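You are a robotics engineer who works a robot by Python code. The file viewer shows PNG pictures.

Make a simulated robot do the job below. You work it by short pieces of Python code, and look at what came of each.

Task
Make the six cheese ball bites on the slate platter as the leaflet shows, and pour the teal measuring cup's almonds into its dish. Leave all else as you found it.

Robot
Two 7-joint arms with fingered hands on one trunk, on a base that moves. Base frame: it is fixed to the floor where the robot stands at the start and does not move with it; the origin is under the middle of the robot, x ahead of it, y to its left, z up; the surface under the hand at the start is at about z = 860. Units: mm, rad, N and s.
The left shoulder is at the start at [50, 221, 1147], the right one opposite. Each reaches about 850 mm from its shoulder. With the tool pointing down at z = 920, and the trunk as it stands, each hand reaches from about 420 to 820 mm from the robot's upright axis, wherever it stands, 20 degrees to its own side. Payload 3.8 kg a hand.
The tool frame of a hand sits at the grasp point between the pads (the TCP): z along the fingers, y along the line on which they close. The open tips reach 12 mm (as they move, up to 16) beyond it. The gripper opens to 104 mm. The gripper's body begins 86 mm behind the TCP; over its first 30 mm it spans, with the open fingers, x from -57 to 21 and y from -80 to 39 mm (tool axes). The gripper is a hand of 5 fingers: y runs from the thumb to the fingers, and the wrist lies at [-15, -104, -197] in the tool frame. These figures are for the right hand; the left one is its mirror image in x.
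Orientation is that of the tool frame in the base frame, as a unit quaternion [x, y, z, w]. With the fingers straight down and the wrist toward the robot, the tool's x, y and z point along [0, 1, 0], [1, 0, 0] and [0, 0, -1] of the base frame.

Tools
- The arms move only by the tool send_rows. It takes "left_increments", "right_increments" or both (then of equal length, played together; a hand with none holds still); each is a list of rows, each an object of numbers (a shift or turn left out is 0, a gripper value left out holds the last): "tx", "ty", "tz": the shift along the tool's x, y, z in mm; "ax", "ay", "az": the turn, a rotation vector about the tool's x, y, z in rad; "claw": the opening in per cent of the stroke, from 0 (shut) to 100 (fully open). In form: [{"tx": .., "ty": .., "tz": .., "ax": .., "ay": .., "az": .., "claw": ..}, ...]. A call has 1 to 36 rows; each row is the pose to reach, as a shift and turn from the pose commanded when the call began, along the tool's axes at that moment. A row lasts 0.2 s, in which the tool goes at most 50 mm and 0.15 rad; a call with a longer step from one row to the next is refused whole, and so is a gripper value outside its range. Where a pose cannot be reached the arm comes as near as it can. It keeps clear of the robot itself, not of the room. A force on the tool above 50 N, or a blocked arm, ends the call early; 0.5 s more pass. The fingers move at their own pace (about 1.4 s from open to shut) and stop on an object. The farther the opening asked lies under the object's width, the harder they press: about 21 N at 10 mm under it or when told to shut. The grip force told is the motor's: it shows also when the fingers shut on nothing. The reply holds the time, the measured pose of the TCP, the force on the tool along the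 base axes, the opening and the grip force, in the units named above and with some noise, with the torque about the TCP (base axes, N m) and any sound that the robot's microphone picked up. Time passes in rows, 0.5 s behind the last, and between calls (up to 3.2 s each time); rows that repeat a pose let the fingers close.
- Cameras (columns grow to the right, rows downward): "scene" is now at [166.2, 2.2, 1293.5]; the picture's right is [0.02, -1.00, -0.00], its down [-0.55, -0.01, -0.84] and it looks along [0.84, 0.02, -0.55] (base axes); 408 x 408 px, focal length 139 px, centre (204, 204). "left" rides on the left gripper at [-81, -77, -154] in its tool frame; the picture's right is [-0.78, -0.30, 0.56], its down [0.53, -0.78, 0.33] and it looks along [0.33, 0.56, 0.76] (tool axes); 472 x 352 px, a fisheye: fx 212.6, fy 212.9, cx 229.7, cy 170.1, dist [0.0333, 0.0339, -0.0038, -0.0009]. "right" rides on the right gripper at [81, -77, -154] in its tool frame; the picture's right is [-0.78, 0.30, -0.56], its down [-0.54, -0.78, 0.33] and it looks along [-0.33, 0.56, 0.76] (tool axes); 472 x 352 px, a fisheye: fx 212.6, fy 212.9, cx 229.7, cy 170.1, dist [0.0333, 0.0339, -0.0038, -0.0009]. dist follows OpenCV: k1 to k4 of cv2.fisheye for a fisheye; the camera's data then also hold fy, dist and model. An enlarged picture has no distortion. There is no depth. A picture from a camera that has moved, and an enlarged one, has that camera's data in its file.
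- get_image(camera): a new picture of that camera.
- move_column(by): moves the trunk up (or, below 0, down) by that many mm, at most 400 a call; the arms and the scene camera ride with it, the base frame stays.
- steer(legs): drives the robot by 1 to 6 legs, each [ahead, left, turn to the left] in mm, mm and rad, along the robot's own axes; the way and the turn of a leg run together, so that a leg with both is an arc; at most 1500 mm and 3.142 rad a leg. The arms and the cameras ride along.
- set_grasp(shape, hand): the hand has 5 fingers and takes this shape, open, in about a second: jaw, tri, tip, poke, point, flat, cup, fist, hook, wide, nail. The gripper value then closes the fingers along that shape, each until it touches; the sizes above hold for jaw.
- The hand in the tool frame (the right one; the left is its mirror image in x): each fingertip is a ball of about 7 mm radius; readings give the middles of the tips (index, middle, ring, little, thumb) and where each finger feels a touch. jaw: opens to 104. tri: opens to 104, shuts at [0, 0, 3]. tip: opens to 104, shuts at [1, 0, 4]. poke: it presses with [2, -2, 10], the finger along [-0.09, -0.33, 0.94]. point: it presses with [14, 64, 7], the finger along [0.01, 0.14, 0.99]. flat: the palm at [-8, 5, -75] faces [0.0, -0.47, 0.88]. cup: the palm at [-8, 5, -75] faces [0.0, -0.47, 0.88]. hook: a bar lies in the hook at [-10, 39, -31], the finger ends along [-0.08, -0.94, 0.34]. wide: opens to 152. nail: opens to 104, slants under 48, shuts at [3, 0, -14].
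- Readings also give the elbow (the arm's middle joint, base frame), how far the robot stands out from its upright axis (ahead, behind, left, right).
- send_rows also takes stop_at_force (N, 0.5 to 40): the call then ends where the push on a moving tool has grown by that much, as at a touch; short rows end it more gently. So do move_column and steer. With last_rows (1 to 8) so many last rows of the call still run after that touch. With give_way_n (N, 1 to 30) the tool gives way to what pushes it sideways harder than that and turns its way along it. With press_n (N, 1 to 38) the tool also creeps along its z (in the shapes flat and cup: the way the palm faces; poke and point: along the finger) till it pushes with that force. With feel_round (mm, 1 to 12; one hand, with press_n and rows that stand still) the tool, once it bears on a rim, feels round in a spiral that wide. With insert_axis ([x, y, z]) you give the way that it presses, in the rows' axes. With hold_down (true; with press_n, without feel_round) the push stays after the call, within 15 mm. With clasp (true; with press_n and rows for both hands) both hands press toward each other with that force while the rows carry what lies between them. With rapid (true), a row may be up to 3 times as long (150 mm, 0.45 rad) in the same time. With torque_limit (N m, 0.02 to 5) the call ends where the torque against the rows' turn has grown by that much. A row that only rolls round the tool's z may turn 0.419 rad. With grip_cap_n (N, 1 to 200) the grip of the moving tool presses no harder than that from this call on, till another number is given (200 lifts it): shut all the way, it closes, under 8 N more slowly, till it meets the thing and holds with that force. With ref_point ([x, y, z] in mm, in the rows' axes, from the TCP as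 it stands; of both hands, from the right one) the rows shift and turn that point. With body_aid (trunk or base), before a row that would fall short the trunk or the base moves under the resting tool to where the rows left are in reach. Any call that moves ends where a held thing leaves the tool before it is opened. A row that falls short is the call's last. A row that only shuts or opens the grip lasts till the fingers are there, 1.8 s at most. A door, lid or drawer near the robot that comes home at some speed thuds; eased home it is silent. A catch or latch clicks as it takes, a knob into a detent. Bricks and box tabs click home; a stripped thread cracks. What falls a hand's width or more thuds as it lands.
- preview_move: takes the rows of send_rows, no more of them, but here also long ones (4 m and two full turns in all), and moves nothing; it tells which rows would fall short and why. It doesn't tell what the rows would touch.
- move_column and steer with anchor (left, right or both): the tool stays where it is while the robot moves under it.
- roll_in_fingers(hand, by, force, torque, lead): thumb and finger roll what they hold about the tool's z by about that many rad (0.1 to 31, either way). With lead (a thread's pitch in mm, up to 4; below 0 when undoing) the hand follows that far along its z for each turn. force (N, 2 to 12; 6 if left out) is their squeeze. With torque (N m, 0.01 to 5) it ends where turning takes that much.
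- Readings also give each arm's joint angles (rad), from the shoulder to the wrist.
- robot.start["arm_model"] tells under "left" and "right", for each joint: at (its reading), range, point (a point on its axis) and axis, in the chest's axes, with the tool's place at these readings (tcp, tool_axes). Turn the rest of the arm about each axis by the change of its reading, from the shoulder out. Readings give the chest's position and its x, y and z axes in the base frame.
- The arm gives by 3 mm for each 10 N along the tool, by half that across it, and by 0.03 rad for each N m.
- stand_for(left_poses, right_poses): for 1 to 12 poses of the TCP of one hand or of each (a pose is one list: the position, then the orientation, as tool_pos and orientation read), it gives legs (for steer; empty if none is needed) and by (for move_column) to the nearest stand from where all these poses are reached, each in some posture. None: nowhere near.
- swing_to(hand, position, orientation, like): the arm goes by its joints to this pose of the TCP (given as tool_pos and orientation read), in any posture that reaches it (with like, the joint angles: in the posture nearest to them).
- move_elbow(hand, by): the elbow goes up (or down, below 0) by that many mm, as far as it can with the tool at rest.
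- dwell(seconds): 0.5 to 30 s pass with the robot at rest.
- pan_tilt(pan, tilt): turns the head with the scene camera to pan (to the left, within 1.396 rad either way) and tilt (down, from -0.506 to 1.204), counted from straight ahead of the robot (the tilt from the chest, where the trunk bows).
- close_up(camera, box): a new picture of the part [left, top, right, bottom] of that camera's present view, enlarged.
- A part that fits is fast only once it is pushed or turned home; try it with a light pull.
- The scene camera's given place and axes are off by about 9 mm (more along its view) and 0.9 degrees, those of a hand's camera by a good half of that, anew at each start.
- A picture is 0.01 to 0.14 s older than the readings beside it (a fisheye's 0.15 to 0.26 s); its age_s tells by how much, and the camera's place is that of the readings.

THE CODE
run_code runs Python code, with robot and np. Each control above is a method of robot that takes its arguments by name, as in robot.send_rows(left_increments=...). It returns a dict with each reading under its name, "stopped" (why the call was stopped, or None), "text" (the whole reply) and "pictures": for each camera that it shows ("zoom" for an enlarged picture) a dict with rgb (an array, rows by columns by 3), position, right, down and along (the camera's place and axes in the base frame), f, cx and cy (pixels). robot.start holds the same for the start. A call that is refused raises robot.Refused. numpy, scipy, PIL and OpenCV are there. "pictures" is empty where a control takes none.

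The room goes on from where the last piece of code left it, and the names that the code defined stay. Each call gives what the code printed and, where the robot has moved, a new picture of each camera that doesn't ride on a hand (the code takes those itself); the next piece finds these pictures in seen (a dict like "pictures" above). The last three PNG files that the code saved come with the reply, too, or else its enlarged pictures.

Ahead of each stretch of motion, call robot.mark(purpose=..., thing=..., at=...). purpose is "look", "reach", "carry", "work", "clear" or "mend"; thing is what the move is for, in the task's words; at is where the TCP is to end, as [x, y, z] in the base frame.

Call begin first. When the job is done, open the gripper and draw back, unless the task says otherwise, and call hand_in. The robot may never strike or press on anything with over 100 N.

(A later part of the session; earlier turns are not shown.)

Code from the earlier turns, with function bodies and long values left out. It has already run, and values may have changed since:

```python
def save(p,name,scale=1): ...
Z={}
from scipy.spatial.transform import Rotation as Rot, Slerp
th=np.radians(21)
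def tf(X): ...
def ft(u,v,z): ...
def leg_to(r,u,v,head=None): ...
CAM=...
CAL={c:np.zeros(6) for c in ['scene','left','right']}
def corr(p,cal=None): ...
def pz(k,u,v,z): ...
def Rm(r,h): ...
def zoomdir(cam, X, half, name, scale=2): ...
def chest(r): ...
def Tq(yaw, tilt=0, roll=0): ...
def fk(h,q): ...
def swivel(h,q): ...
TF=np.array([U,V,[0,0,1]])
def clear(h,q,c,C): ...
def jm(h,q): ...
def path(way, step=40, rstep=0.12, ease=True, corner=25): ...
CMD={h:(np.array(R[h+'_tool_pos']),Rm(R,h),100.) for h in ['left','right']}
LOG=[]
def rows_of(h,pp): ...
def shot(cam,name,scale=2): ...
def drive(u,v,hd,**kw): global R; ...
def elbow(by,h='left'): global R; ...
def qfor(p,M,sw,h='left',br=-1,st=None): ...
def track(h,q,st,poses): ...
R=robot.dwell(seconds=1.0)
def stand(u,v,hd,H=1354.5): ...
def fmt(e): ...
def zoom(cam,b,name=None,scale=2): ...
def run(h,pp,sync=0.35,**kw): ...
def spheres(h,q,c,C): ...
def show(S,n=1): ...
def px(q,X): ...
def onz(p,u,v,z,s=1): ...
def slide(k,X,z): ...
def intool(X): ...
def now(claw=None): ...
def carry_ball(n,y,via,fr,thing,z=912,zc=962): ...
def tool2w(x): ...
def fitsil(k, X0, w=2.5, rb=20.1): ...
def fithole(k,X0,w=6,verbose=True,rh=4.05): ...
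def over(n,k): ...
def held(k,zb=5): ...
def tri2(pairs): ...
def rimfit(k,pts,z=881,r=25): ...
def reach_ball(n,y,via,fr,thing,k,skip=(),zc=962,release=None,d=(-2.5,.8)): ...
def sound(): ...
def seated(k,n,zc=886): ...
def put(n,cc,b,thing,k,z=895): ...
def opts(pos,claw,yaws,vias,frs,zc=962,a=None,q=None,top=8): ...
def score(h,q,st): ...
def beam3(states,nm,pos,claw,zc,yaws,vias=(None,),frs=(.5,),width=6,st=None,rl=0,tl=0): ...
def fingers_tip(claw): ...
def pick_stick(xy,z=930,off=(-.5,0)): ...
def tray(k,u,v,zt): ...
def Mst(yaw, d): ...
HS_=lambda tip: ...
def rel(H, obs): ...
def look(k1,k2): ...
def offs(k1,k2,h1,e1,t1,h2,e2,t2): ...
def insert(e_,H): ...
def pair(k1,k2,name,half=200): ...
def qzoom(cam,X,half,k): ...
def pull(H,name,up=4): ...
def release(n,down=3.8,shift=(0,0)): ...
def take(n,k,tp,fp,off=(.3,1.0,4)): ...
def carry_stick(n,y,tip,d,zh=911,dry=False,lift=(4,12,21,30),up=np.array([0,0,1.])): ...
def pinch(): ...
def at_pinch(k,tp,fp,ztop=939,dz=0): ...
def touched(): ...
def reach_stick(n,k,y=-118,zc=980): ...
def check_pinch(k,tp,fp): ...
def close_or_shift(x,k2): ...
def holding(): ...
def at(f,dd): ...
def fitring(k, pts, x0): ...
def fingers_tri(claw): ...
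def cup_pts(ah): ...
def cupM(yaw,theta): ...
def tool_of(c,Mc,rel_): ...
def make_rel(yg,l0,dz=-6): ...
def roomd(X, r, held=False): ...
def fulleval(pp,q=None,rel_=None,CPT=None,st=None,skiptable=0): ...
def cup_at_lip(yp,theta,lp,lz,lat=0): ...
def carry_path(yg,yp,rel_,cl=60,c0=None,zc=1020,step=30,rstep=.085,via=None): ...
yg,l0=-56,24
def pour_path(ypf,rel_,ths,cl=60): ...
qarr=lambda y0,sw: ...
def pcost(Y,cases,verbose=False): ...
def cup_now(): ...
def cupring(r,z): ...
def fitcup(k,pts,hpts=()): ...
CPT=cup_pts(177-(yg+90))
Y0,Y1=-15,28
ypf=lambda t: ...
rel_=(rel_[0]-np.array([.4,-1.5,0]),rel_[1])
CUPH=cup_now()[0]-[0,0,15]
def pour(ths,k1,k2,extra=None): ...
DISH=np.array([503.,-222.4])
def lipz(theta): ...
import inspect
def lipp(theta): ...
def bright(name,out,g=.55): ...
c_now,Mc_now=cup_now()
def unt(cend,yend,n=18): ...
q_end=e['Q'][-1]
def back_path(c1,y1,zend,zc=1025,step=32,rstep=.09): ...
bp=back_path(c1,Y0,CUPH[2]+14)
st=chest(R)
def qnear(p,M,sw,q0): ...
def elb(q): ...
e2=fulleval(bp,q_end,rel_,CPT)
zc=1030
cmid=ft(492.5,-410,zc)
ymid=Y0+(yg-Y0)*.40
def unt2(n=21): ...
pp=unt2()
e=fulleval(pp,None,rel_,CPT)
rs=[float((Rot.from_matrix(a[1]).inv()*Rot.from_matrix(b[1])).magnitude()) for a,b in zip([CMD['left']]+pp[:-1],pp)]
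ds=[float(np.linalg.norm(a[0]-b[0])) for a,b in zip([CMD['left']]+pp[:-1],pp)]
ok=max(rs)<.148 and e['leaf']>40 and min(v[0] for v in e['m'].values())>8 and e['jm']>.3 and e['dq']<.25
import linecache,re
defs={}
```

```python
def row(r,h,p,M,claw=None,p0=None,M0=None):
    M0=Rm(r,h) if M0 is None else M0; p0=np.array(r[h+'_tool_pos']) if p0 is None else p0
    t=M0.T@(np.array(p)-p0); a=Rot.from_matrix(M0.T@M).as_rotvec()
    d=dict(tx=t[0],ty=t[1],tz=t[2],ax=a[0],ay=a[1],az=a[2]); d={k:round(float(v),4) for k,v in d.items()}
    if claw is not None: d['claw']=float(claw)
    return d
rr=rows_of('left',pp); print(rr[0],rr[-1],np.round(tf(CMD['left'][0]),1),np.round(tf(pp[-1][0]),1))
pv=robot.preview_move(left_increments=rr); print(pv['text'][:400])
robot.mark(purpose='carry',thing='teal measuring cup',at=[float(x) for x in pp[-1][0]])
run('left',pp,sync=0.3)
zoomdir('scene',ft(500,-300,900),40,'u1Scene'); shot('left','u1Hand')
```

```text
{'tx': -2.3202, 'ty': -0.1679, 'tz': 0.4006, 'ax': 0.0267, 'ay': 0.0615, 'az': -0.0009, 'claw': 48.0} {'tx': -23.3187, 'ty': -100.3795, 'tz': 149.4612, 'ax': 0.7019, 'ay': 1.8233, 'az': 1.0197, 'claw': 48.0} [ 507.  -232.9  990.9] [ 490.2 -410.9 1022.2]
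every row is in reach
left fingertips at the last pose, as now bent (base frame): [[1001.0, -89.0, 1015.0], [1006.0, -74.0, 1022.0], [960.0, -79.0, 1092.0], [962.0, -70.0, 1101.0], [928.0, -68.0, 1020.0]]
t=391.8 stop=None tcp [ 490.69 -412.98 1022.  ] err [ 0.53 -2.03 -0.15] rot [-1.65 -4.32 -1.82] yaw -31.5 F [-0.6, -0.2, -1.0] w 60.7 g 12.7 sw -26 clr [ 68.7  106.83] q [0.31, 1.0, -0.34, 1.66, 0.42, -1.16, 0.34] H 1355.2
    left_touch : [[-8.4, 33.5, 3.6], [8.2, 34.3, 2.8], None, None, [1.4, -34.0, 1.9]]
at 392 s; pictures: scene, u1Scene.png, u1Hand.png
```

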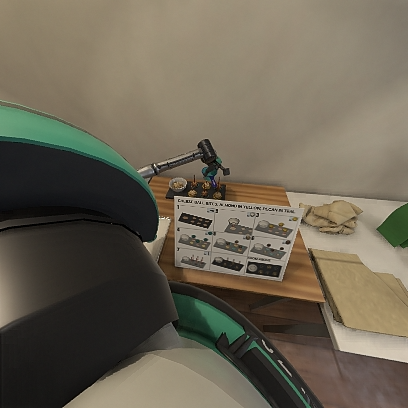

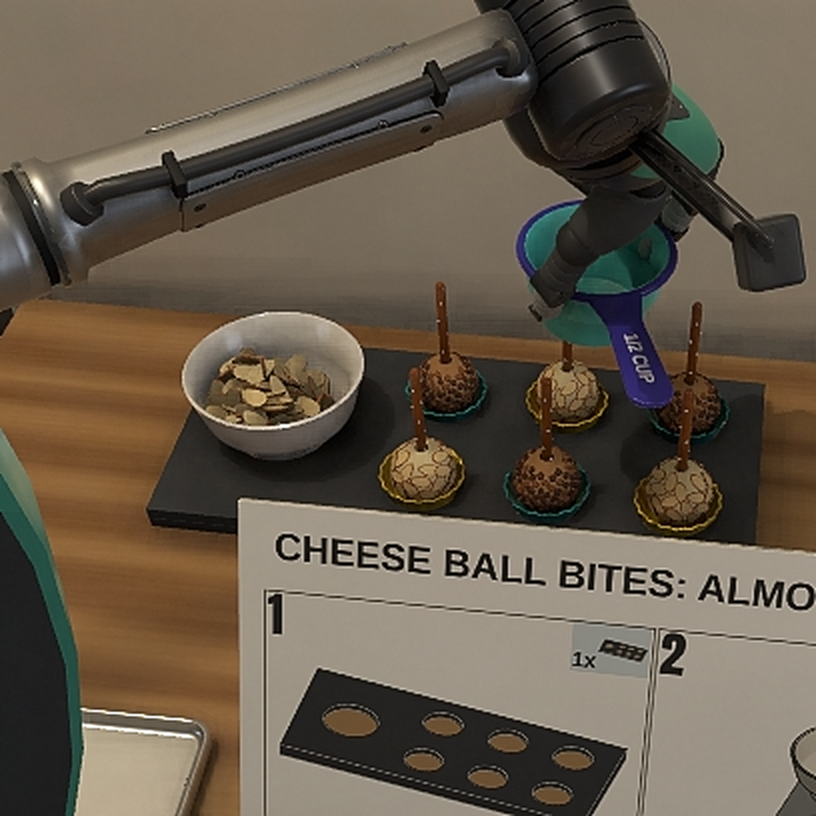

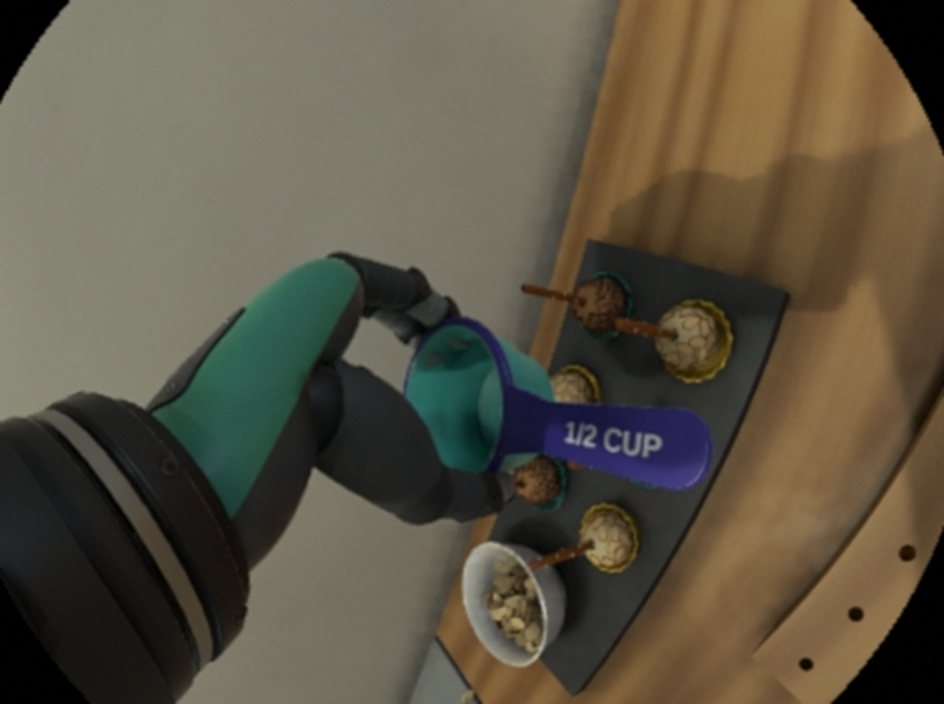

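```python
zoom('left',[195,280,267,352],'v1'); zoomdir('left',ft(*DISH,890),45,'v2'); zoomdir('scene',cup_now()[0],17,'v3')
st=chest(R); c_,C_=st; qn=np.array(R['left_joint angles']); pC,MC_,_=CMD['left']
cN,_=cup_now()
def back2(zend,step=30,rstep=.09):
    c0=CUPH; f=lambda t,z,r:(*tool_of(np.array([*(c0+(cN-c0)*t)[:2],z]),cupM(yg+(ymid-yg)*r,0),rel_),48)
    return path([(pC,MC_,48),f(.38,1028,.3),f(.12,1005,.05),f(0,c0[2]+55,0),f(0,zend,0)],step=step,rstep=rstep,corner=18)
bp=back2(CUPH[2]+10)
def elbz(q):
    X,r=spheres('left',q,*st); return X
qq=qn
for sw in range(-25,40,5):
    qq=qnear(pC,MC_,sw,qq); e2=fulleval(bp,qq,rel_,CPT); print(sw,np.round(qq,2),'|',fmt(e2))
print(e2['m']); print(R['left_elbow'])
```

```text
-25 [ 0.32  1.   -0.36  1.65  0.43 -1.16  0.35] | leaf -23 wall 107 jm 0.78 dq 0.11 sw -43 n 12 j4 0.86 q [0.76, 0.38, -0.71, 0.86, 0.31, -0.73, -0.02]
-20 [ 0.38  1.07 -0.46  1.65  0.47 -1.13  0.41] | leaf -21 wall 107 jm 0.80 dq 0.11 sw -39 n 12 j4 0.86 q [0.78, 0.4, -0.77, 0.86, 0.34, -0.72, 0.02]
-15 [ 0.45  1.12 -0.59  1.65  0.5  -1.1   0.47] | leaf -17 wall 107 jm 0.82 dq 0.11 sw -35 n 12 j4 0.86 q [0.81, 0.42, -0.85, 0.86, 0.38, -0.71, 0.06]
-10 [ 0.55  1.18 -0.73  1.65  0.54 -1.07  0.53] | leaf -9 wall 107 jm 0.83 dq 0.11 sw -30 n 12 j4 0.86 q [0.84, 0.45, -0.94, 0.86, 0.42, -0.7, 0.11]
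-5 [ 0.69  1.22 -0.92  1.65  0.57 -1.04  0.59] | leaf 2 wall 107 jm 0.83 dq 0.11 sw -23 n 12 j4 0.86 q [0.89, 0.47, -1.07, 0.86, 0.48, -0.68, 0.18]
0 [ 0.87  1.26 -1.14  1.65  0.6  -1.01  0.65] | leaf 15 wall 107 jm 0.83 dq 0.11 sw -14 n 12 j4 0.86 q [0.96, 0.5, -1.25, 0.86, 0.55, -0.65, 0.26]
5 [ 1.08  1.28 -1.4   1.65  0.63 -0.97  0.71] | leaf 31 wall 107 jm 0.83 dq 0.11 sw -3 n 12 j4 0.86 q [1.06, 0.52, -1.47, 0.86, 0.64, -0.6, 0.37]
10 [ 1.32  1.28 -1.68  1.65  0.66 -0.93  0.77] | leaf 50 wall 107 jm 0.83 dq 0.11 sw 9 n 12 j4 0.86 q [1.17, 0.52, -1.71, 0.86, 0.74, -0.55, 0.49]
15 [ 1.54  1.26 -1.95  1.65  0.69 -0.9   0.83] | leaf 68 wall 107 jm 0.62 dq 0.11 sw 21 n 12 j4 0.86 q [1.27, 0.5, -1.94, 0.86, 0.83, -0.49, 0.6]
20 [ 1.73  1.23 -2.18  1.65  0.71 -0.86  0.89] | leaf 71 wall 107 jm 0.39 dq 0.11 sw 30 n 12 j4 0.86 q [1.34, 0.46, -2.13, 0.86, 0.9, -0.44, 0.7]
25 [ 1.87  1.19 -2.37  1.65  0.73 -0.82  0.95] | leaf 71 wall 107 jm 0.20 dq 0.11 sw 38 n 12 j4 0.86 q [1.39, 0.43, -2.27, 0.86, 0.95, -0.4, 0.78]
30 [ 1.98  1.13 -2.53  1.65  0.75 -0.78  1.01] | leaf 71 wall 107 jm 0.05 dq 0.11 sw 44 n 12 j4 0.86 q [1.43, 0.4, -2.38, 0.86, 0.99, -0.37, 0.84]
35 [-1.08  2.06  0.49  1.65  0.77 -0.73  1.08] | leaf 42 wall 107 jm 0.01 dq 0.13 sw 56 n 12 j4 1.46 q [-1.14, 2.56, 0.35, 1.58, 0.64, -0.43, 1.37]
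{'h_dish': (158, 0), 'h_table': (30, 11), 'h_stick': (49, 0), 'h_ball': (104, 0), 'c_dish': (141, 0), 'c_table': (10, 11), 'c_stick': (25, 1), 'c_ball': (83, 1), 'c_leaf': (135, 11)}
[557.6, 29.2, 1202.6]
at 392 s; pictures: v1.png, v2.png, v3.png
```

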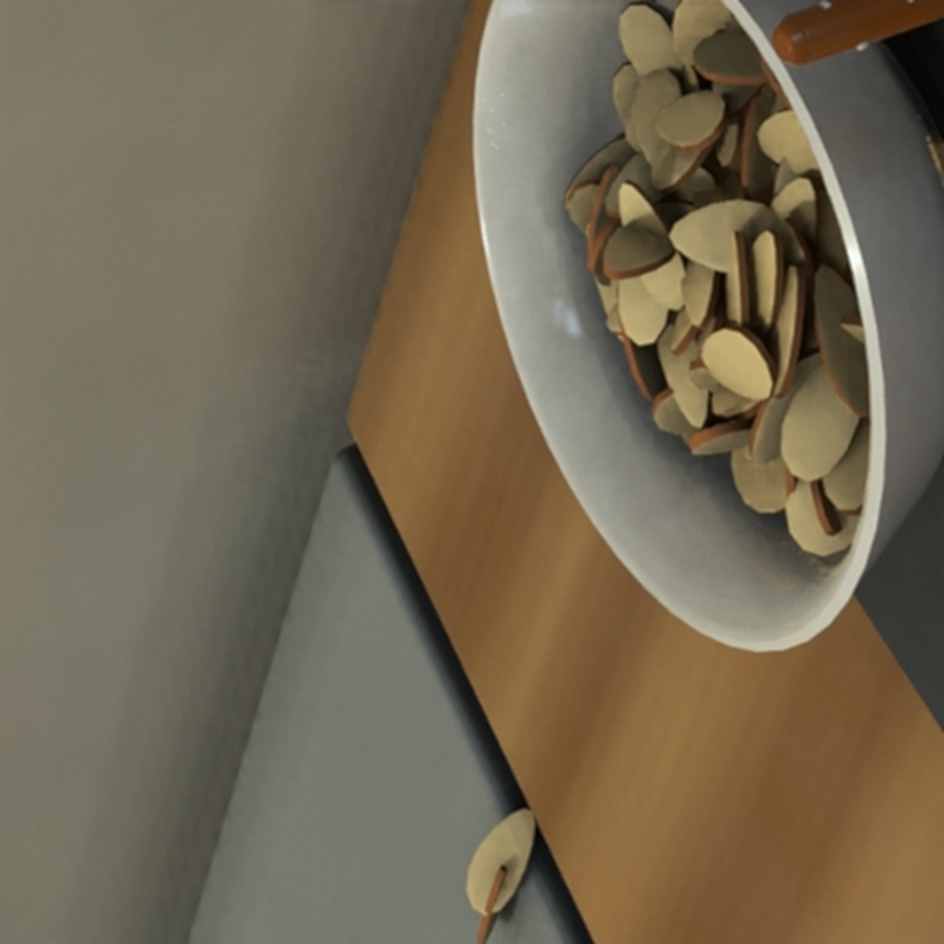

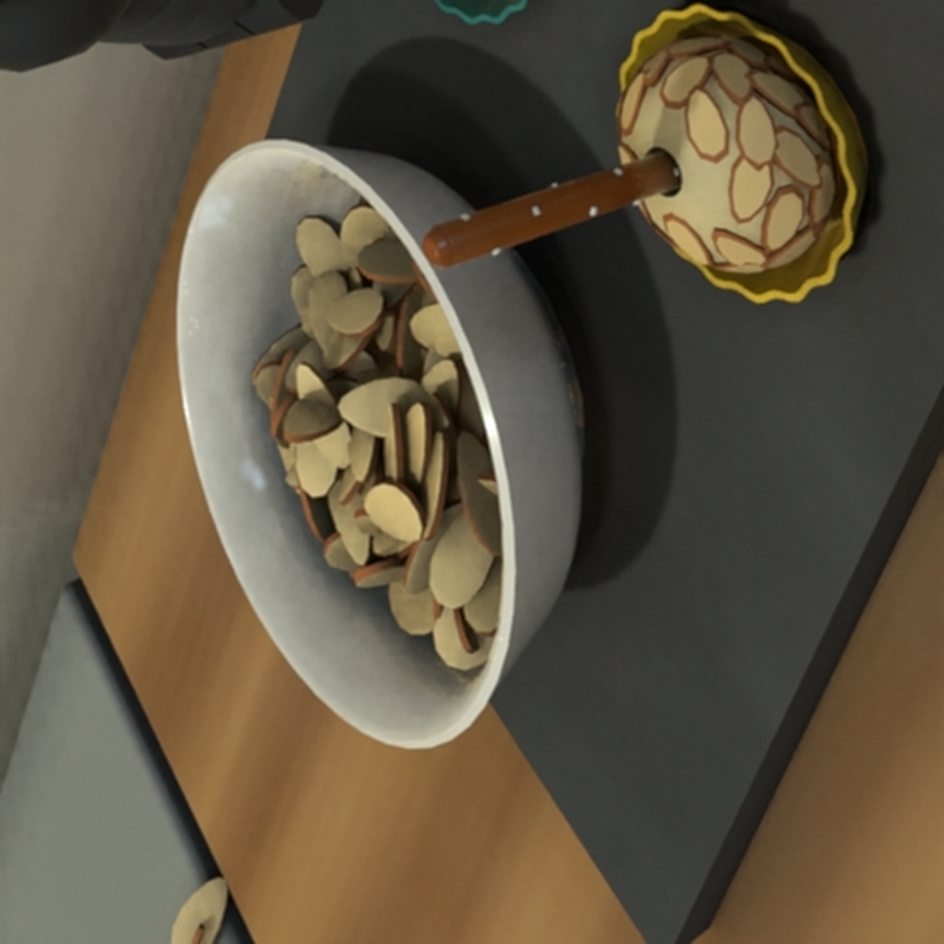

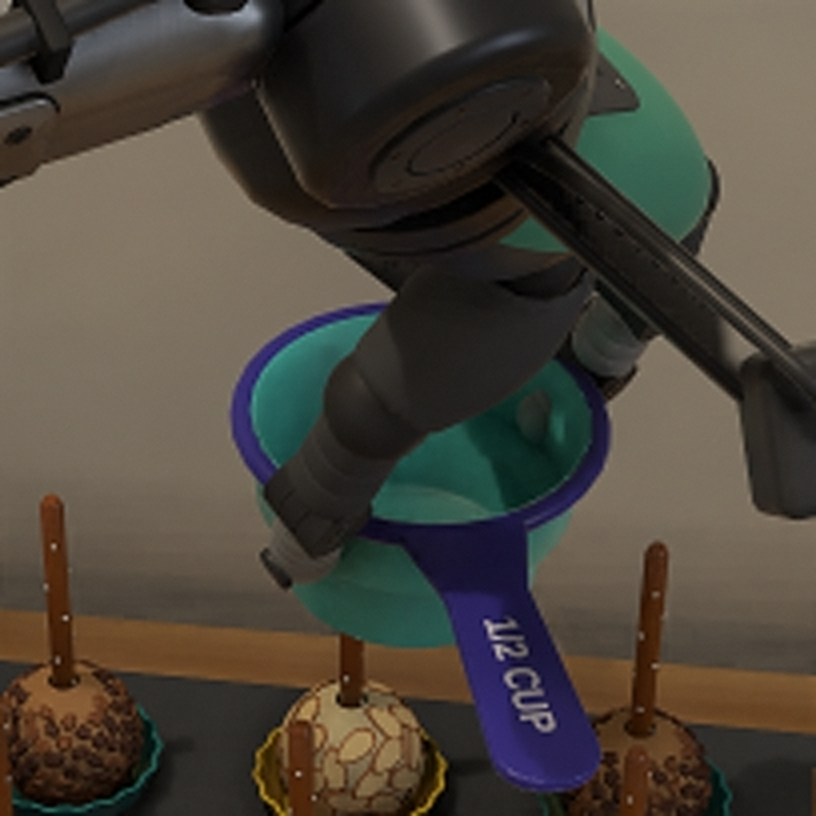

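```python
qq=qn
for sw in range(-25,14,3): qq=qnear(pC,MC_,sw,qq)
qq=qnear(pC,MC_,13,qq)
ez=lambda q:(c_+C_@fk('left',q)[2][3])
by=ez(qq)[2]-ez(qn)[2]; print(ez(qn),ez(qq),by)
robot.mark(purpose='carry',thing='teal measuring cup',at=[float(x) for x in bp[-1][0]])
elbow(round(by))
e2=fulleval(bp,None,rel_,CPT); print(fmt(e2),e2['m'])
```

```text
[ 557.74   28.98 1204.1 ] [ 599.76   48.72 1333.78] 129.68534813542033
t=393.9 stop=None tcp [ 490.82 -412.92 1021.9 ] err [ 0.5  -1.36 -0.21] rot [-1.04 -3.73 -0.18] yaw -31.4 F [0.1, -0.2, -0.7] w 60.6 g 11.7 sw 12 clr [108.57 107.63] q [1.39, 1.28, -1.78, 1.65, 0.66, -0.92, 0.79] H 1355.6
    left_touch : [[-7.9, 33.8, 4.1], [8.1, 35.1, 2.7], None, None, [0.8, -34.3, 2.7]]
elbow [ 191.87 -164.27 1329.6 ]
leaf 57 wall 107 jm 0.77 dq 0.11 sw 13 n 12 j4 0.86 q [1.2, 0.52, -1.79, 0.86, 0.77, -0.53, 0.53] {'h_dish': (158, 0), 'h_table': (30, 11), 'h_stick': (49, 0), 'h_ball': (104, 0), 'c_dish': (141, 0), 'c_table': (10, 11), 'c_stick': (25, 1), 'c_ball': (83, 1), 'c_leaf': (135, 11)}
at 394 s; pictures: scene
```

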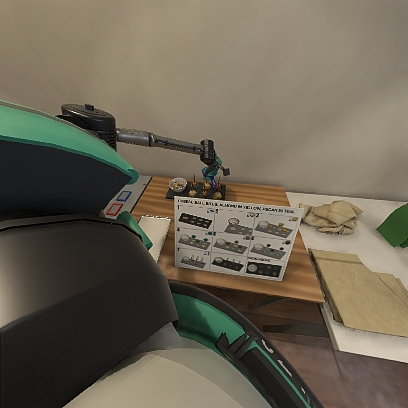

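```python
zoomdir('scene',ft(470,-40,859),30,'w0')
run('left',bp,sync=0.3)
if not R['stopped']:
    p0,M0,_=CMD['left']; dn=[(p0+np.array([0,0,-d]),M0,48) for d in (3,5.5,7.5,9,10.5,12,13.5)]
    run('left',dn,sync=0,stop_at_force=3.0)
    print(tf(cup_now()[0]),tf(CUPH))
shot('left','w1')
```

```text
t=396.7 stop=None tcp [ 487.92 -650.14  903.1 ] err [-0.8  -0.77 -0.78] rot [1.08 6.07 1.46] yaw -55.9 F [0.1, 0.4, -0.3] w 60.7 g 11.7 sw 14 clr [ 57.09 112.72] q [1.21, 0.52, -1.8, 0.87, 0.78, -0.53, 0.53] H 1353.7
    left_touch : [[-7.4, 33.7, 4.4], [7.7, 34.5, 3.0], None, None, [0.5, -32.9, 2.0]]
t=398.4 stop=None tcp [ 487.6  -649.58  891.6 ] err [-0.89  0.01  1.46] rot [0.02 2.16 0.59] yaw -55.9 F [-0.5, -0.7, 1.4] w 60.4 g 11.5 sw 14 clr [ 49.74 112.6 ] q [1.18, 0.49, -1.8, 0.81, 0.78, -0.51, 0.52] H 1353.7
    left_touch : [[-8.2, 33.7, 3.1], [9.2, 34.5, 2.5], None, None, [1.0, -33.1, 1.8]]
[ 491.01 -649.71  897.99] [ 491.24 -649.47  901.72]
at 398 s; pictures: scene, w0.png, w1.png
```

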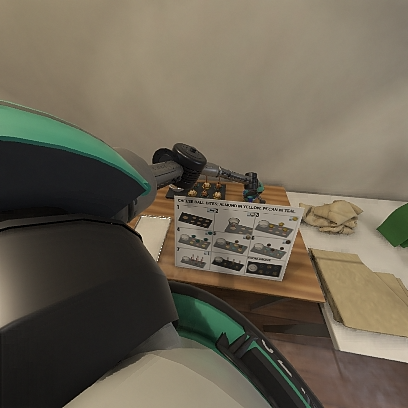

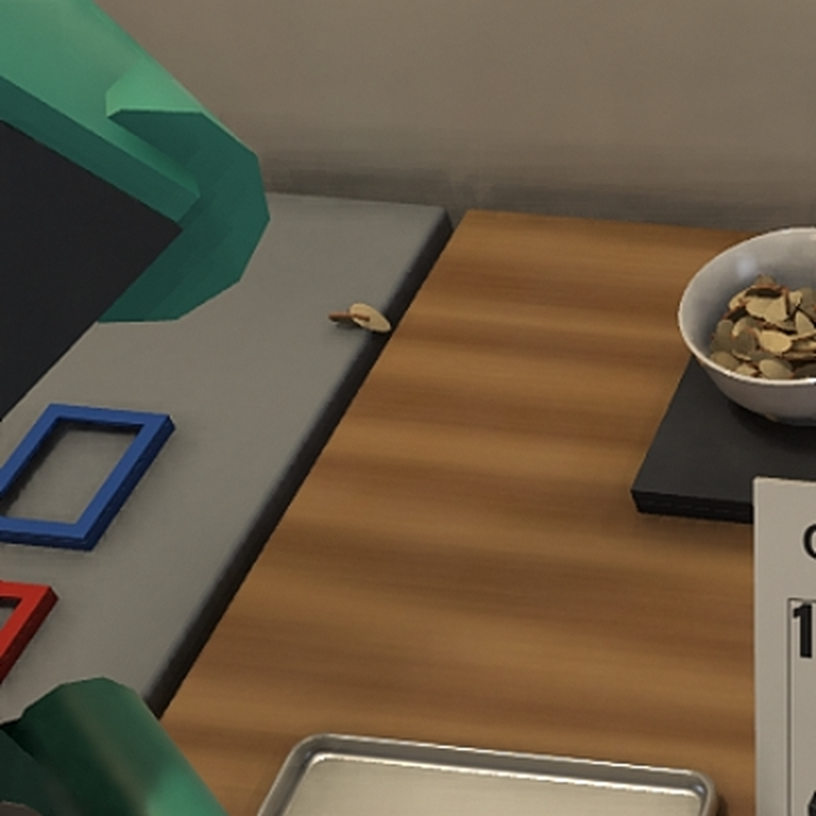

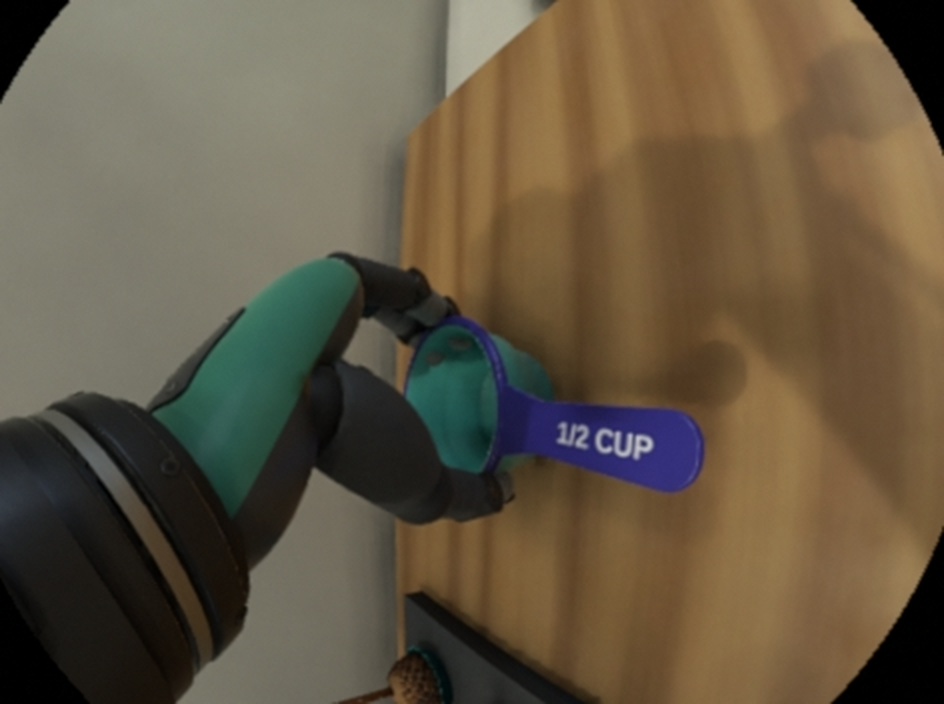

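```python
def rayk(k,u,v):
    a=pz(k,u,v,1000.); b=pz(k,u,v,800.); return a,(b-a)/np.linalg.norm(b-a)
def tri_(obs):
    A=np.zeros((3,3)); b=np.zeros(3); rays=[rayk(*o) for o in obs]
    for a,d in rays: P=np.eye(3)-np.outer(d,d); A+=P; b+=P@a
    X=np.linalg.solve(A,b); return X.round(1),[round(float(np.linalg.norm(np.cross(X-a,d))),1) for a,d in rays]
print('flake centre',tri_([('w0',369,318),('v1',500,861)]))
print('flake tip',tri_([('w0',389,330),('v1',531,811)]))
print('wood corner',tri_([('w0',468,210),('v1',347,415)]))
print('grey corner',tri_([('w0',445,207),('v1',336,455)]))
for u_,v_ in [(468,210),(390,338),(165,715)]: print('wood edge',pz('w0',u_,v_,859).round(1))
for u_,v_ in [(445,207),(371,335),(143,710),(175,427),(55,404),(90,548)]: print('grey',pz('w0',u_,v_,859).round(1))
```

```text
flake centre (array([526.6,   6.4, 862.3]), [0.6, 0.6])
flake tip (array([529.1,   0.2, 853.5]), [0.7, 0.7])
wood corner (array([622.1,  -3. , 855.1]), [0.6, 0.6])
grey corner (array([620.2,   8.1, 856.8]), [0.3, 0.3])
wood edge [616.5  -6.5 859. ]
wood edge [517.   -7.6 859. ]
wood edge [288.6 -11.9 859. ]
grey [617.2   6.2 859. ]
grey [517.7   2.4 859. ]
grey [289.6  -1.9 859. ]
grey [444.5  64.8 859. ]
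grey [450.7 127.4 859. ]
grey [368.7  64.7 859. ]
at 398 s; pictures: none, as the robot has not moved
```

```python
p0,M0,_=CMD['left']; print(tf(p0),np.round(TF@M0,2))
FL=np.array([526.,12,856])
def stageA(yaw,zc=1015,zh=935,step=42):
    Mh=Tq(yaw); ph=ft(FL[0],FL[1],zh); sl=Slerp([0,1],Rot.from_matrix([M0,Mh]))
    a=tf(p0); up=p0-M0[:,2]*20+np.array([0,0,35.])
    way=[(p0,M0,100),(up,M0,100),(ft(a[0]-5,a[1]+50,zc-15),sl(.05).as_matrix(),100),(ft(a[0],a[1]+130,zc),sl(.2).as_matrix(),100),(ft(515,-120,zc),sl(.85).as_matrix(),100),(ft(FL[0],FL[1]-20,zh+35),sl(.98).as_matrix(),100),(ph,Mh,100)]
    return path(way,step=step,rstep=.1,corner=20)
for yaw in (-30,-15,0,15,30):
    pa=stageA(yaw); e=fulleval(pa); print(yaw,fmt(e),e['m'])
```

```text
[ 488.48 -649.6   890.14] [[ 0.76  0.56  0.34]
 [ 0.51 -0.83  0.23]
 [ 0.41 -0.   -0.91]]
-30 leaf 62 wall 65 jm 0.01 dq 0.52 sw 38 n 20 j4 0.19 q [0.56, 1.29, -1.26, 0.27, 2.85, -0.95, -1.41] {'h_dish': (82, 10), 'h_table': (39, 0), 'h_stick': (42, 9), 'h_ball': (96, 4)}
-15 leaf 62 wall 67 jm 0.01 dq 0.63 sw 46 n 20 j4 0.12 q [0.6, 1.23, -1.32, 0.2, 2.85, -0.81, -1.18] {'h_dish': (81, 11), 'h_table': (39, 0), 'h_stick': (43, 7), 'h_ball': (96, 4)}
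0 leaf 62 wall 73 jm 0.01 dq 0.57 sw -137 n 20 j4 0.13 q [0.65, 1.18, -1.47, 0.13, 2.85, -0.67, -0.9] {'h_dish': (80, 11), 'h_table': (39, 0), 'h_stick': (42, 9), 'h_ball': (96, 4)}
15 leaf 62 wall 73 jm 0.22 dq 0.48 sw 53 n 20 j4 0.53 q [0.89, 1.35, -1.87, 0.53, 2.65, -0.37, -0.31] {'h_dish': (80, 11), 'h_table': (39, 0), 'h_stick': (43, 9), 'h_ball': (96, 4)}
30 leaf 62 wall 75 jm 0.61 dq 0.30 sw 49 n 21 j4 0.65 q [1.0, 1.38, -1.92, 0.65, 1.92, -0.37, 0.57] {'h_dish': (79, 12), 'h_table': (39, 0), 'h_stick': (42, 10), 'h_ball': (96, 4)}
at 398 s; pictures: none, as the robot has not moved
```

```python
st=chest(R); c_,C_=st; qn=np.array(R['left_joint angles']); P_fk=fk('left',qn)[2]
SH=c_+C_@P_fk[1]; print('shoulder',tf(SH),'chest',tf(c_),'L',np.linalg.norm(P_fk[3]-P_fk[1]),np.linalg.norm(P_fk[5]-P_fk[3]))
pg=ft(FL[0],FL[1],862)
for yaw in (0,15,30,45,60):
    out_=[]
    for tilt,roll in ((0,0),(10,0),(20,0),(30,0),(0,15),(0,-15),(15,15),(15,-15)):
        M_=Tq(yaw,tilt,roll); W_=pg+M_@np.array([15,-104,-197.]); q_=qfor(pg,M_,20)
        out_.append('%d/%d: %d %s'%(tilt,roll,np.linalg.norm(W_-SH),'-' if q_ is None else 'j4 %.2f jm %.2f'%(q_[3],jm('left',q_))))
    print(yaw,' | '.join(out_))
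print(R['stands out'],R['robot x, y, heading'],R['trunk travel left (down, up)'])
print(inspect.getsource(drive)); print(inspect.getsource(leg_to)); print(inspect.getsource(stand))
```

```text
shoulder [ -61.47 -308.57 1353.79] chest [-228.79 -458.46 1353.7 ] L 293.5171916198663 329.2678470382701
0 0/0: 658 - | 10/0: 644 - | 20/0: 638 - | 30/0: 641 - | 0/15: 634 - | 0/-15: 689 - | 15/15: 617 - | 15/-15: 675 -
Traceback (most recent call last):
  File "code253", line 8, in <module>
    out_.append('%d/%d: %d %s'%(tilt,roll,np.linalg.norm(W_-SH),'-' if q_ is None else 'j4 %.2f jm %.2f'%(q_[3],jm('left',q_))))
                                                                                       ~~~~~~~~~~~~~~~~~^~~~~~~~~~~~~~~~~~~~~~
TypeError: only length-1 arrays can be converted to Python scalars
at 398 s; pictures: none, as the robot has not moved
```

```python
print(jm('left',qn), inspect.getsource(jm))
for yaw in (0,15,30,45,60):
    out_=[]
    for tilt,roll in ((0,0),(10,0),(20,0),(30,0),(0,15),(15,15),(25,15)):
        M_=Tq(yaw,tilt,roll); W_=pg+M_@np.array([15,-104,-197.]); q_=qfor(pg,M_,20)
        out_.append('%d/%d: %d %s'%(tilt,roll,np.linalg.norm(W_-SH),'-' if q_ is None else 'j4 %.2f jm %.2f'%(q_[3],np.min(jm('left',q_)))))
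    print(yaw,' | '.join(out_))
print(R['stands out'],R['robot x, y, heading'],R['trunk travel left (down, up)'])
shot('scene','x0',2)
```

```text
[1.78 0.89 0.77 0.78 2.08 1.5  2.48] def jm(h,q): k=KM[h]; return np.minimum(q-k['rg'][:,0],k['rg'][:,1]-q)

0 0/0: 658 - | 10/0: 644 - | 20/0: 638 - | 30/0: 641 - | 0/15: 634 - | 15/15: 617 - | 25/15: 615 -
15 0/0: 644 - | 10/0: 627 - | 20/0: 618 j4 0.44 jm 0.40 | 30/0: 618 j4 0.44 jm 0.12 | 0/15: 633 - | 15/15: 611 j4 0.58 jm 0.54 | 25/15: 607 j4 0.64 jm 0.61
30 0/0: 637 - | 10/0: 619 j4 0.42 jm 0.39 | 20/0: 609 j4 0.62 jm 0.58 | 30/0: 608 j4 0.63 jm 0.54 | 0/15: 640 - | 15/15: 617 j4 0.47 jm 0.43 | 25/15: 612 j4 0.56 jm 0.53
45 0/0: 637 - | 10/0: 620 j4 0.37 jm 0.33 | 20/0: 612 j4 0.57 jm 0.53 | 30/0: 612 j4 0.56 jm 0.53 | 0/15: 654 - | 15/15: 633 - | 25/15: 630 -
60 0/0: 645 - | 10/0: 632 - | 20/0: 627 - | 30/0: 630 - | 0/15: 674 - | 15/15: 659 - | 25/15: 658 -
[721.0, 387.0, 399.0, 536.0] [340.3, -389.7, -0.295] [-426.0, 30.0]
at 398 s; pictures: x0.png
```

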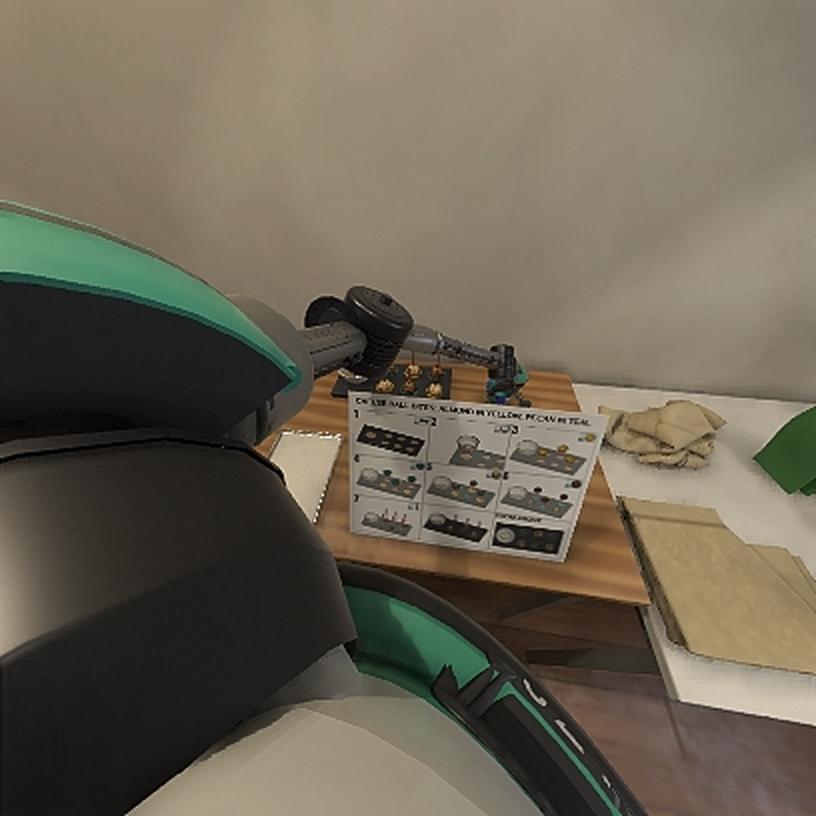

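```python
ks=[k for k in Z if CAM.get(k)=='scene']
for k in ks[:40]:
    p_=Z[k]; print(k,np.round(tf(p_['position'])),np.round(TF@np.array(p_['along']),2),round(p_['f']),p_['rgb'].shape)
print('origin',tf([0,0,0]),np.degrees(-th),'right tcp',tf(R['right_tool_pos']),'right elbow',tf(R['right_elbow']))
print(robot.start['text'][:2500] if 'text' in robot.start else robot.start.keys())
```

```text
leaf [-228.  -51. 1294.] [ 0.79 -0.28 -0.55] 568 (408, 408, 3)
tab [-228.  -51. 1294.] [ 0.79 -0.28 -0.55] 517 (408, 408, 3)
scene1 [-286.  -29. 1546.] [ 0.85 -0.31 -0.43] 139 (408, 408, 3)
scene2 [-197. -445. 1494.] [ 0.54  0.   -0.84] 139 (408, 408, 3)
A1 [-286.  -29. 1546.] [ 0.85 -0.31 -0.43] 677 (408, 408, 3)
S0 [-228.  -51. 1294.] [ 0.79 -0.28 -0.55] 139 (408, 408, 3)
legs [-197. -445. 1494.] [ 0.54  0.   -0.84] 219 (408, 408, 3)
S4z [-125. -490. 1507.] [ 0.62  0.24 -0.75] 474 (408, 408, 3)
S6 [-100. -540. 1456.] [ 0.66  0.02 -0.76] 334 (408, 408, 3)
s11 [-127. -590. 1477.] [ 0.65 -0.11 -0.75] 139 (408, 408, 3)
s11z [-127. -590. 1477.] [ 0.65 -0.11 -0.75] 790 (408, 408, 3)
s15 [-127. -590. 1476.] [ 0.65 -0.11 -0.75] 1137 (408, 408, 3)
s16 [-127. -590. 1476.] [ 0.65 -0.11 -0.75] 1137 (408, 408, 3)
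s19 [-129. -591. 1477.] [ 0.65 -0.11 -0.75] 1137 (408, 408, 3)
s20 [-128. -591. 1476.] [ 0.65 -0.11 -0.75] 1137 (408, 408, 3)
s21 [-128. -590. 1476.] [ 0.65 -0.11 -0.75] 1137 (408, 408, 3)
s24 [-127. -590. 1476.] [ 0.65 -0.11 -0.75] 1137 (408, 408, 3)
s25 [-127. -590. 1476.] [ 0.65 -0.11 -0.75] 1579 (408, 408, 3)
s26 [-126. -590. 1476.] [ 0.65 -0.11 -0.75] 1579 (408, 408, 3)
s27 [-127. -590. 1476.] [ 0.65 -0.11 -0.75] 711 (408, 408, 3)
s45 [-119. -466. 1478.] [ 0.65  0.09 -0.75] 1292 (408, 408, 3)
b10 [-119. -466. 1476.] [ 0.65  0.09 -0.75] 451 (408, 408, 3)
b11 [-119. -466. 1476.] [ 0.65  0.09 -0.75] 947 (408, 408, 3)
b12 [-119. -466. 1476.] [ 0.65  0.09 -0.75] 947 (408, 408, 3)
b53 [-119. -466. 1479.] [ 0.65  0.09 -0.75] 947 (408, 408, 3)
b56 [-119. -466. 1479.] [ 0.65  0.09 -0.75] 2030 (408, 408, 3)
b58 [-119. -466. 1479.] [ 0.65  0.09 -0.75] 2030 (408, 408, 3)
b60 [-119. -466. 1479.] [ 0.65  0.09 -0.75] 2030 (408, 408, 3)
b62 [-119. -466. 1479.] [ 0.65  0.09 -0.75] 2030 (408, 408, 3)
b67 [-119. -466. 1479.] [ 0.65  0.09 -0.75] 2229 (408, 408, 3)
b69 [-119. -466. 1479.] [ 0.65  0.09 -0.75] 2229 (408, 408, 3)
t2 [-119. -466. 1479.] [ 0.65  0.09 -0.75] 836 (408, 408, 3)
b72 [-119. -466. 1481.] [ 0.65  0.09 -0.75] 1776 (408, 408, 3)
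b82 [-119. -465. 1481.] [ 0.65  0.09 -0.75] 2229 (408, 408, 3)
b86 [-119. -465. 1481.] [ 0.65  0.09 -0.75] 2229 (408, 408, 3)
b88 [-119. -466. 1481.] [ 0.65  0.09 -0.75] 2229 (408, 408, 3)
b91 [-119. -466. 1480.] [ 0.65  0.09 -0.75] 2229 (408, 408, 3)
b93 [-119. -465. 1480.] [ 0.65  0.09 -0.75] 2229 (408, 408, 3)
b99 [-119. -466. 1481.] [ 0.65  0.09 -0.75] 2229 (408, 408, 3)
c04 [-119. -466. 1478.] [ 0.65  0.09 -0.75] 2229 (408, 408, 3)
origin [-384.33    6.14    0.  ] -21.0 right tcp [   48.   -1012.34  1246.7 ] right elbow [-347.25 -950.38 1319.5 ]
time_s: 0.0
left_tool_pos: [485.0, 247.5, 1068.3]
left_orientation: [0.707, 0.707, 0.0, 0.0]
left_wrist_force: [-0.4, 0.7, 0.3]
left_torque: [0.01, 0.03, 0.02]
left_width: 103.9
left_grip_force: 0.0
left_shape: jaw
left_fingertips: [[-5.8, 58.1, 2.9], [10.8, 58.8, 4.3], [28.4, 59.6, -0.3], [42.8, 57.0, -18.0], [0.1, -59.4, 2.4]]
left_joint angles: [0.929, 0.686, -0.195, 2.133, 0.789, -2.007, 0.539]
left_elbow: [235.1, 400.3, 1005.5]
right_tool_pos: [531.9, -265.7, 1044.3]
right_orientation: [0.707, 0.708, -0.001, 0.0]
right_wrist_force: [-0.6, -0.1, 0.4]
right_torque: [0.02, -0.02, 0.0]
right_width: 103.9
right_grip_force: 0.0
right_shape: jaw
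right_fingertips: [[5.7, 57.7, 2.7], [-10.1, 59.9, 4.5], [-28.3, 58.9, -0.3], [-42.8, 56.8, -19.3], [0.5, -59.0, 2.1]]
right_joint angles: [1.206, 1.058, -0.686, 1.972, -2.079, 1.573, -2.464]
right_elbow: [202.0, -466.5, 1088.1]
trunk travel left (down, up): [-225.0, 231.0]
robot x, y, heading: [1.0, 1.7, 0.002]
stands out: [607.0, 323.0, 479.0, 545.0]
chest position: [11.6, 0.7, 1152.7]
chest axes: [[0.99, 0.0, -0.1411], [0.0, 1.0, 0.0], [0.1411, 0.0, 0.99]]
head pan, tilt: [0.021, 0.44]
at 398 s; pictures: none, as the robot has not moved
```

```python
for k in ['S0','scene2','legs']: save(Z[k],'old_'+k+'.png',2)
```

```text
at 398 s; pictures: old_S0.png, old_scene2.png, old_legs.png
```

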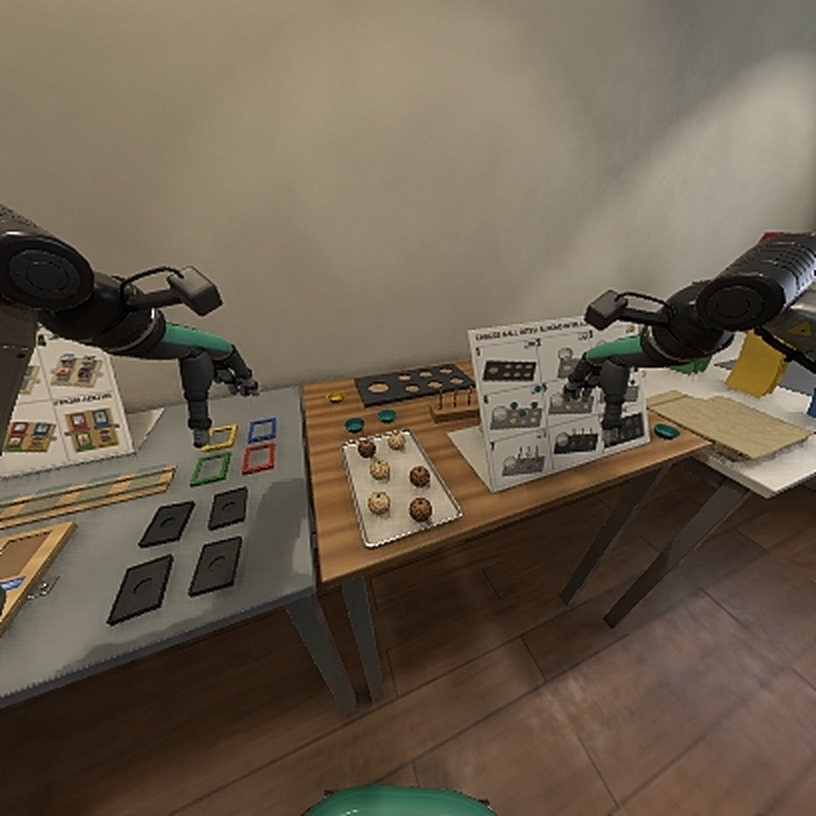

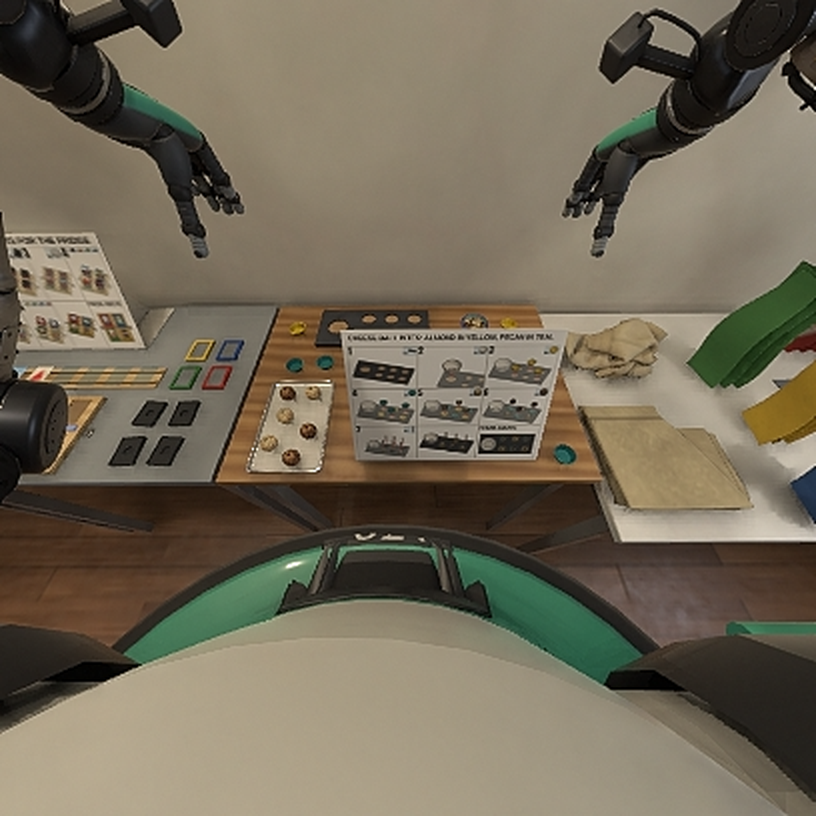

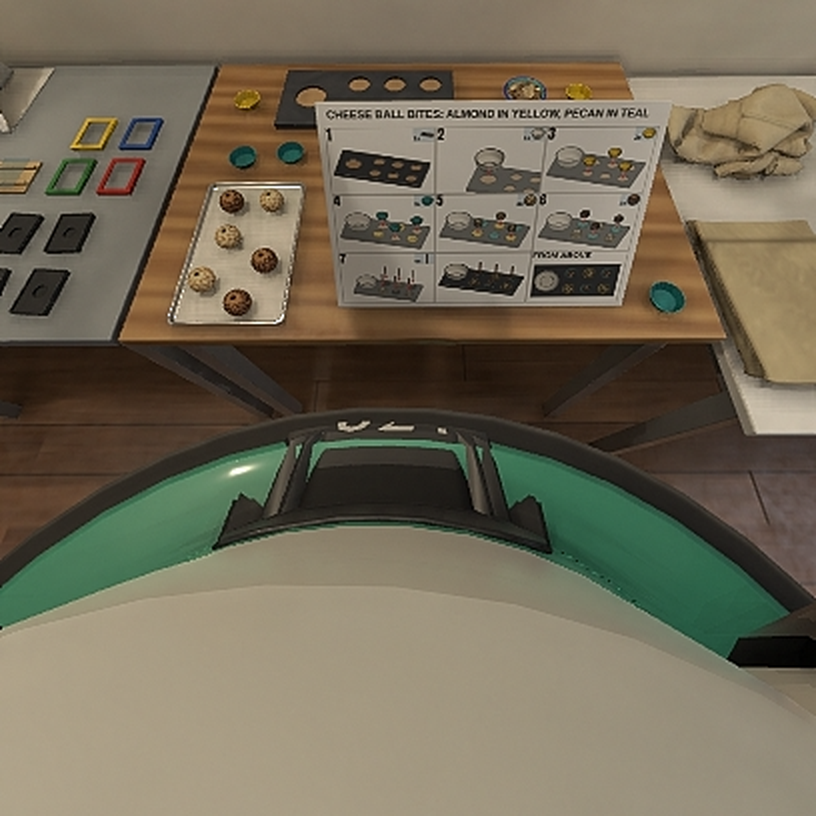

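```python
p_=corr(Z['S0'])
for nm,(u_,v_) in dict(woodleg_foot=(377,702),greyleg_foot=(349,711),rightleg=(567,602)).items(): print(nm,tf(onz(p_,u_,v_,0,2)).round())
for z_ in (200,300,400,600,800):
    print(z_,[onz(p_,u_,v_,z_,2)[:2].round().tolist() for u_,v_ in ((400,786),(330,793),(305,815),(490,800))])
shot('right','xr',2)
import collections
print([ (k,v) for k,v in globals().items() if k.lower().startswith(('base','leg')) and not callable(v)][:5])
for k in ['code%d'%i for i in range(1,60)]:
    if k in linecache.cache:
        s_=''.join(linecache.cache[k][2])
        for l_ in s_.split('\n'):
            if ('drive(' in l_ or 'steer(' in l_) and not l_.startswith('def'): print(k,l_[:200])
```

```text
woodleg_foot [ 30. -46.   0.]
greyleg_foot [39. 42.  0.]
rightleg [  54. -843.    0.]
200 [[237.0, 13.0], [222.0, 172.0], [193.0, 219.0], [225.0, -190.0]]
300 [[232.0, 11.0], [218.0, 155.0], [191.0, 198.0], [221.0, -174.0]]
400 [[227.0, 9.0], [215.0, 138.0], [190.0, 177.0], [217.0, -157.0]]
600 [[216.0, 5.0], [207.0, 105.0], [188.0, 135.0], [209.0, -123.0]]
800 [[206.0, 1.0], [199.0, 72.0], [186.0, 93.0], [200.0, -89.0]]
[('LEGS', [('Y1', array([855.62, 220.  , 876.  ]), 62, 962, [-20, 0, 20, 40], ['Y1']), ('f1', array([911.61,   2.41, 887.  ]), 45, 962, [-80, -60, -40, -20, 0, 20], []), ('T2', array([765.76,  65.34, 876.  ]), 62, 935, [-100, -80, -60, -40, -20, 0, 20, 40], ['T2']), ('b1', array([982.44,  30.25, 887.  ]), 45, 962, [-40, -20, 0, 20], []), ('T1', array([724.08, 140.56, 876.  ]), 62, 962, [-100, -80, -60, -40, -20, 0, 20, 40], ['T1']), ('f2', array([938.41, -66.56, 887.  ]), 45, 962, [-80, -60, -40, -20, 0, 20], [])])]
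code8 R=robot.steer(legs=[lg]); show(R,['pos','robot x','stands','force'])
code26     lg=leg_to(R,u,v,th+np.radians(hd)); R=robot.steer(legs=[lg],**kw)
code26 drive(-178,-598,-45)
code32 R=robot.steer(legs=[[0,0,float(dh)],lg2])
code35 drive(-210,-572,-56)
at 398 s; pictures: xr.png
```

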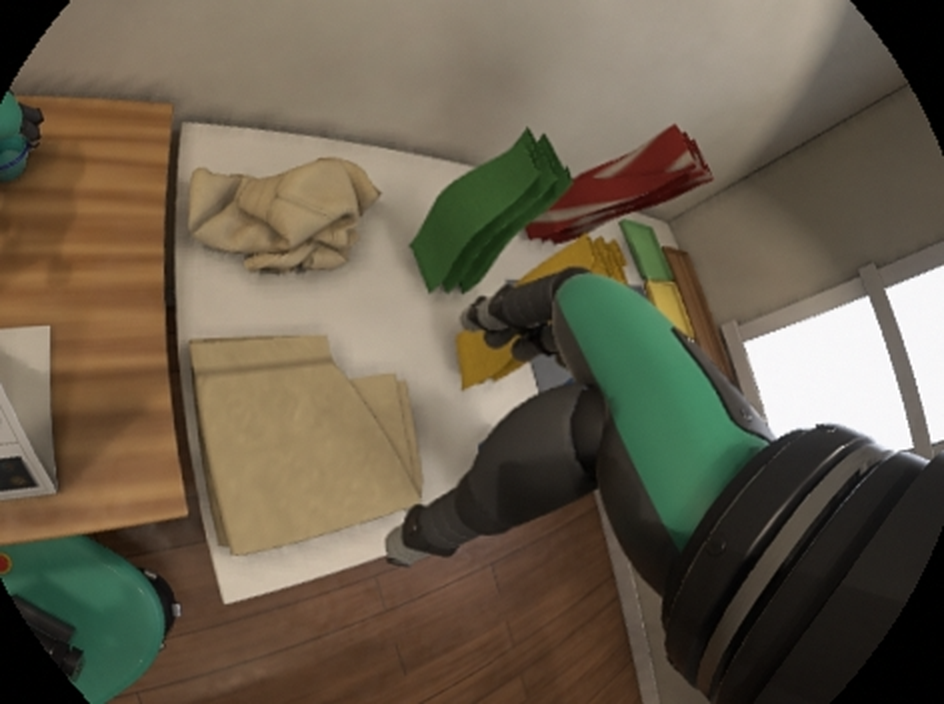

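```python
x_,y_,h_=R['robot x, y, heading']; Rb=np.array([[np.cos(h_),np.sin(h_)],[-np.sin(h_),np.cos(h_)]])
p_=corr(Z['xr']) if 'right' in CAL else Z['xr']
for z_ in (60,150,230,300):
    print(z_,[(Rb@(onz(p_,u_,v_,z_,2)[:2]-[x_,y_])).round().tolist() for u_,v_ in ((85,538),(130,565),(163,610),(150,660),(110,700),(180,608))])
for nm,L_ in dict(wood=(30,-60),grey=(39,42)).items():
    for du,dv in ((0,0),(-8,130),(-8,170),(-8,200)):
        print(nm,du,dv,(Rb@(ft(L_[0]-du,L_[1]-dv,0)[:2]-[x_,y_])).round())
```

```text
60 [[195.0, 25.0], [191.0, -116.0], [119.0, -250.0], [-28.0, -273.0], [-182.0, -216.0], [144.0, -290.0]]
150 [[213.0, 11.0], [209.0, -121.0], [141.0, -245.0], [4.0, -267.0], [-139.0, -214.0], [165.0, -283.0]]
230 [[228.0, -1.0], [225.0, -125.0], [162.0, -241.0], [33.0, -261.0], [-101.0, -212.0], [184.0, -276.0]]
300 [[242.0, -12.0], [239.0, -128.0], [179.0, -237.0], [59.0, -256.0], [-68.0, -210.0], [200.0, -270.0]]
wood 0 0 [-71. 476.]
wood -8 130 [ 15. 379.]
wood -8 170 [ 39. 347.]
wood -8 200 [ 58. 323.]
grey 0 0 [-127.  562.]
grey -8 130 [-41. 465.]
grey -8 170 [-16. 433.]
grey -8 200 [  2. 409.]
at 398 s; pictures: none, as the robot has not moved
```

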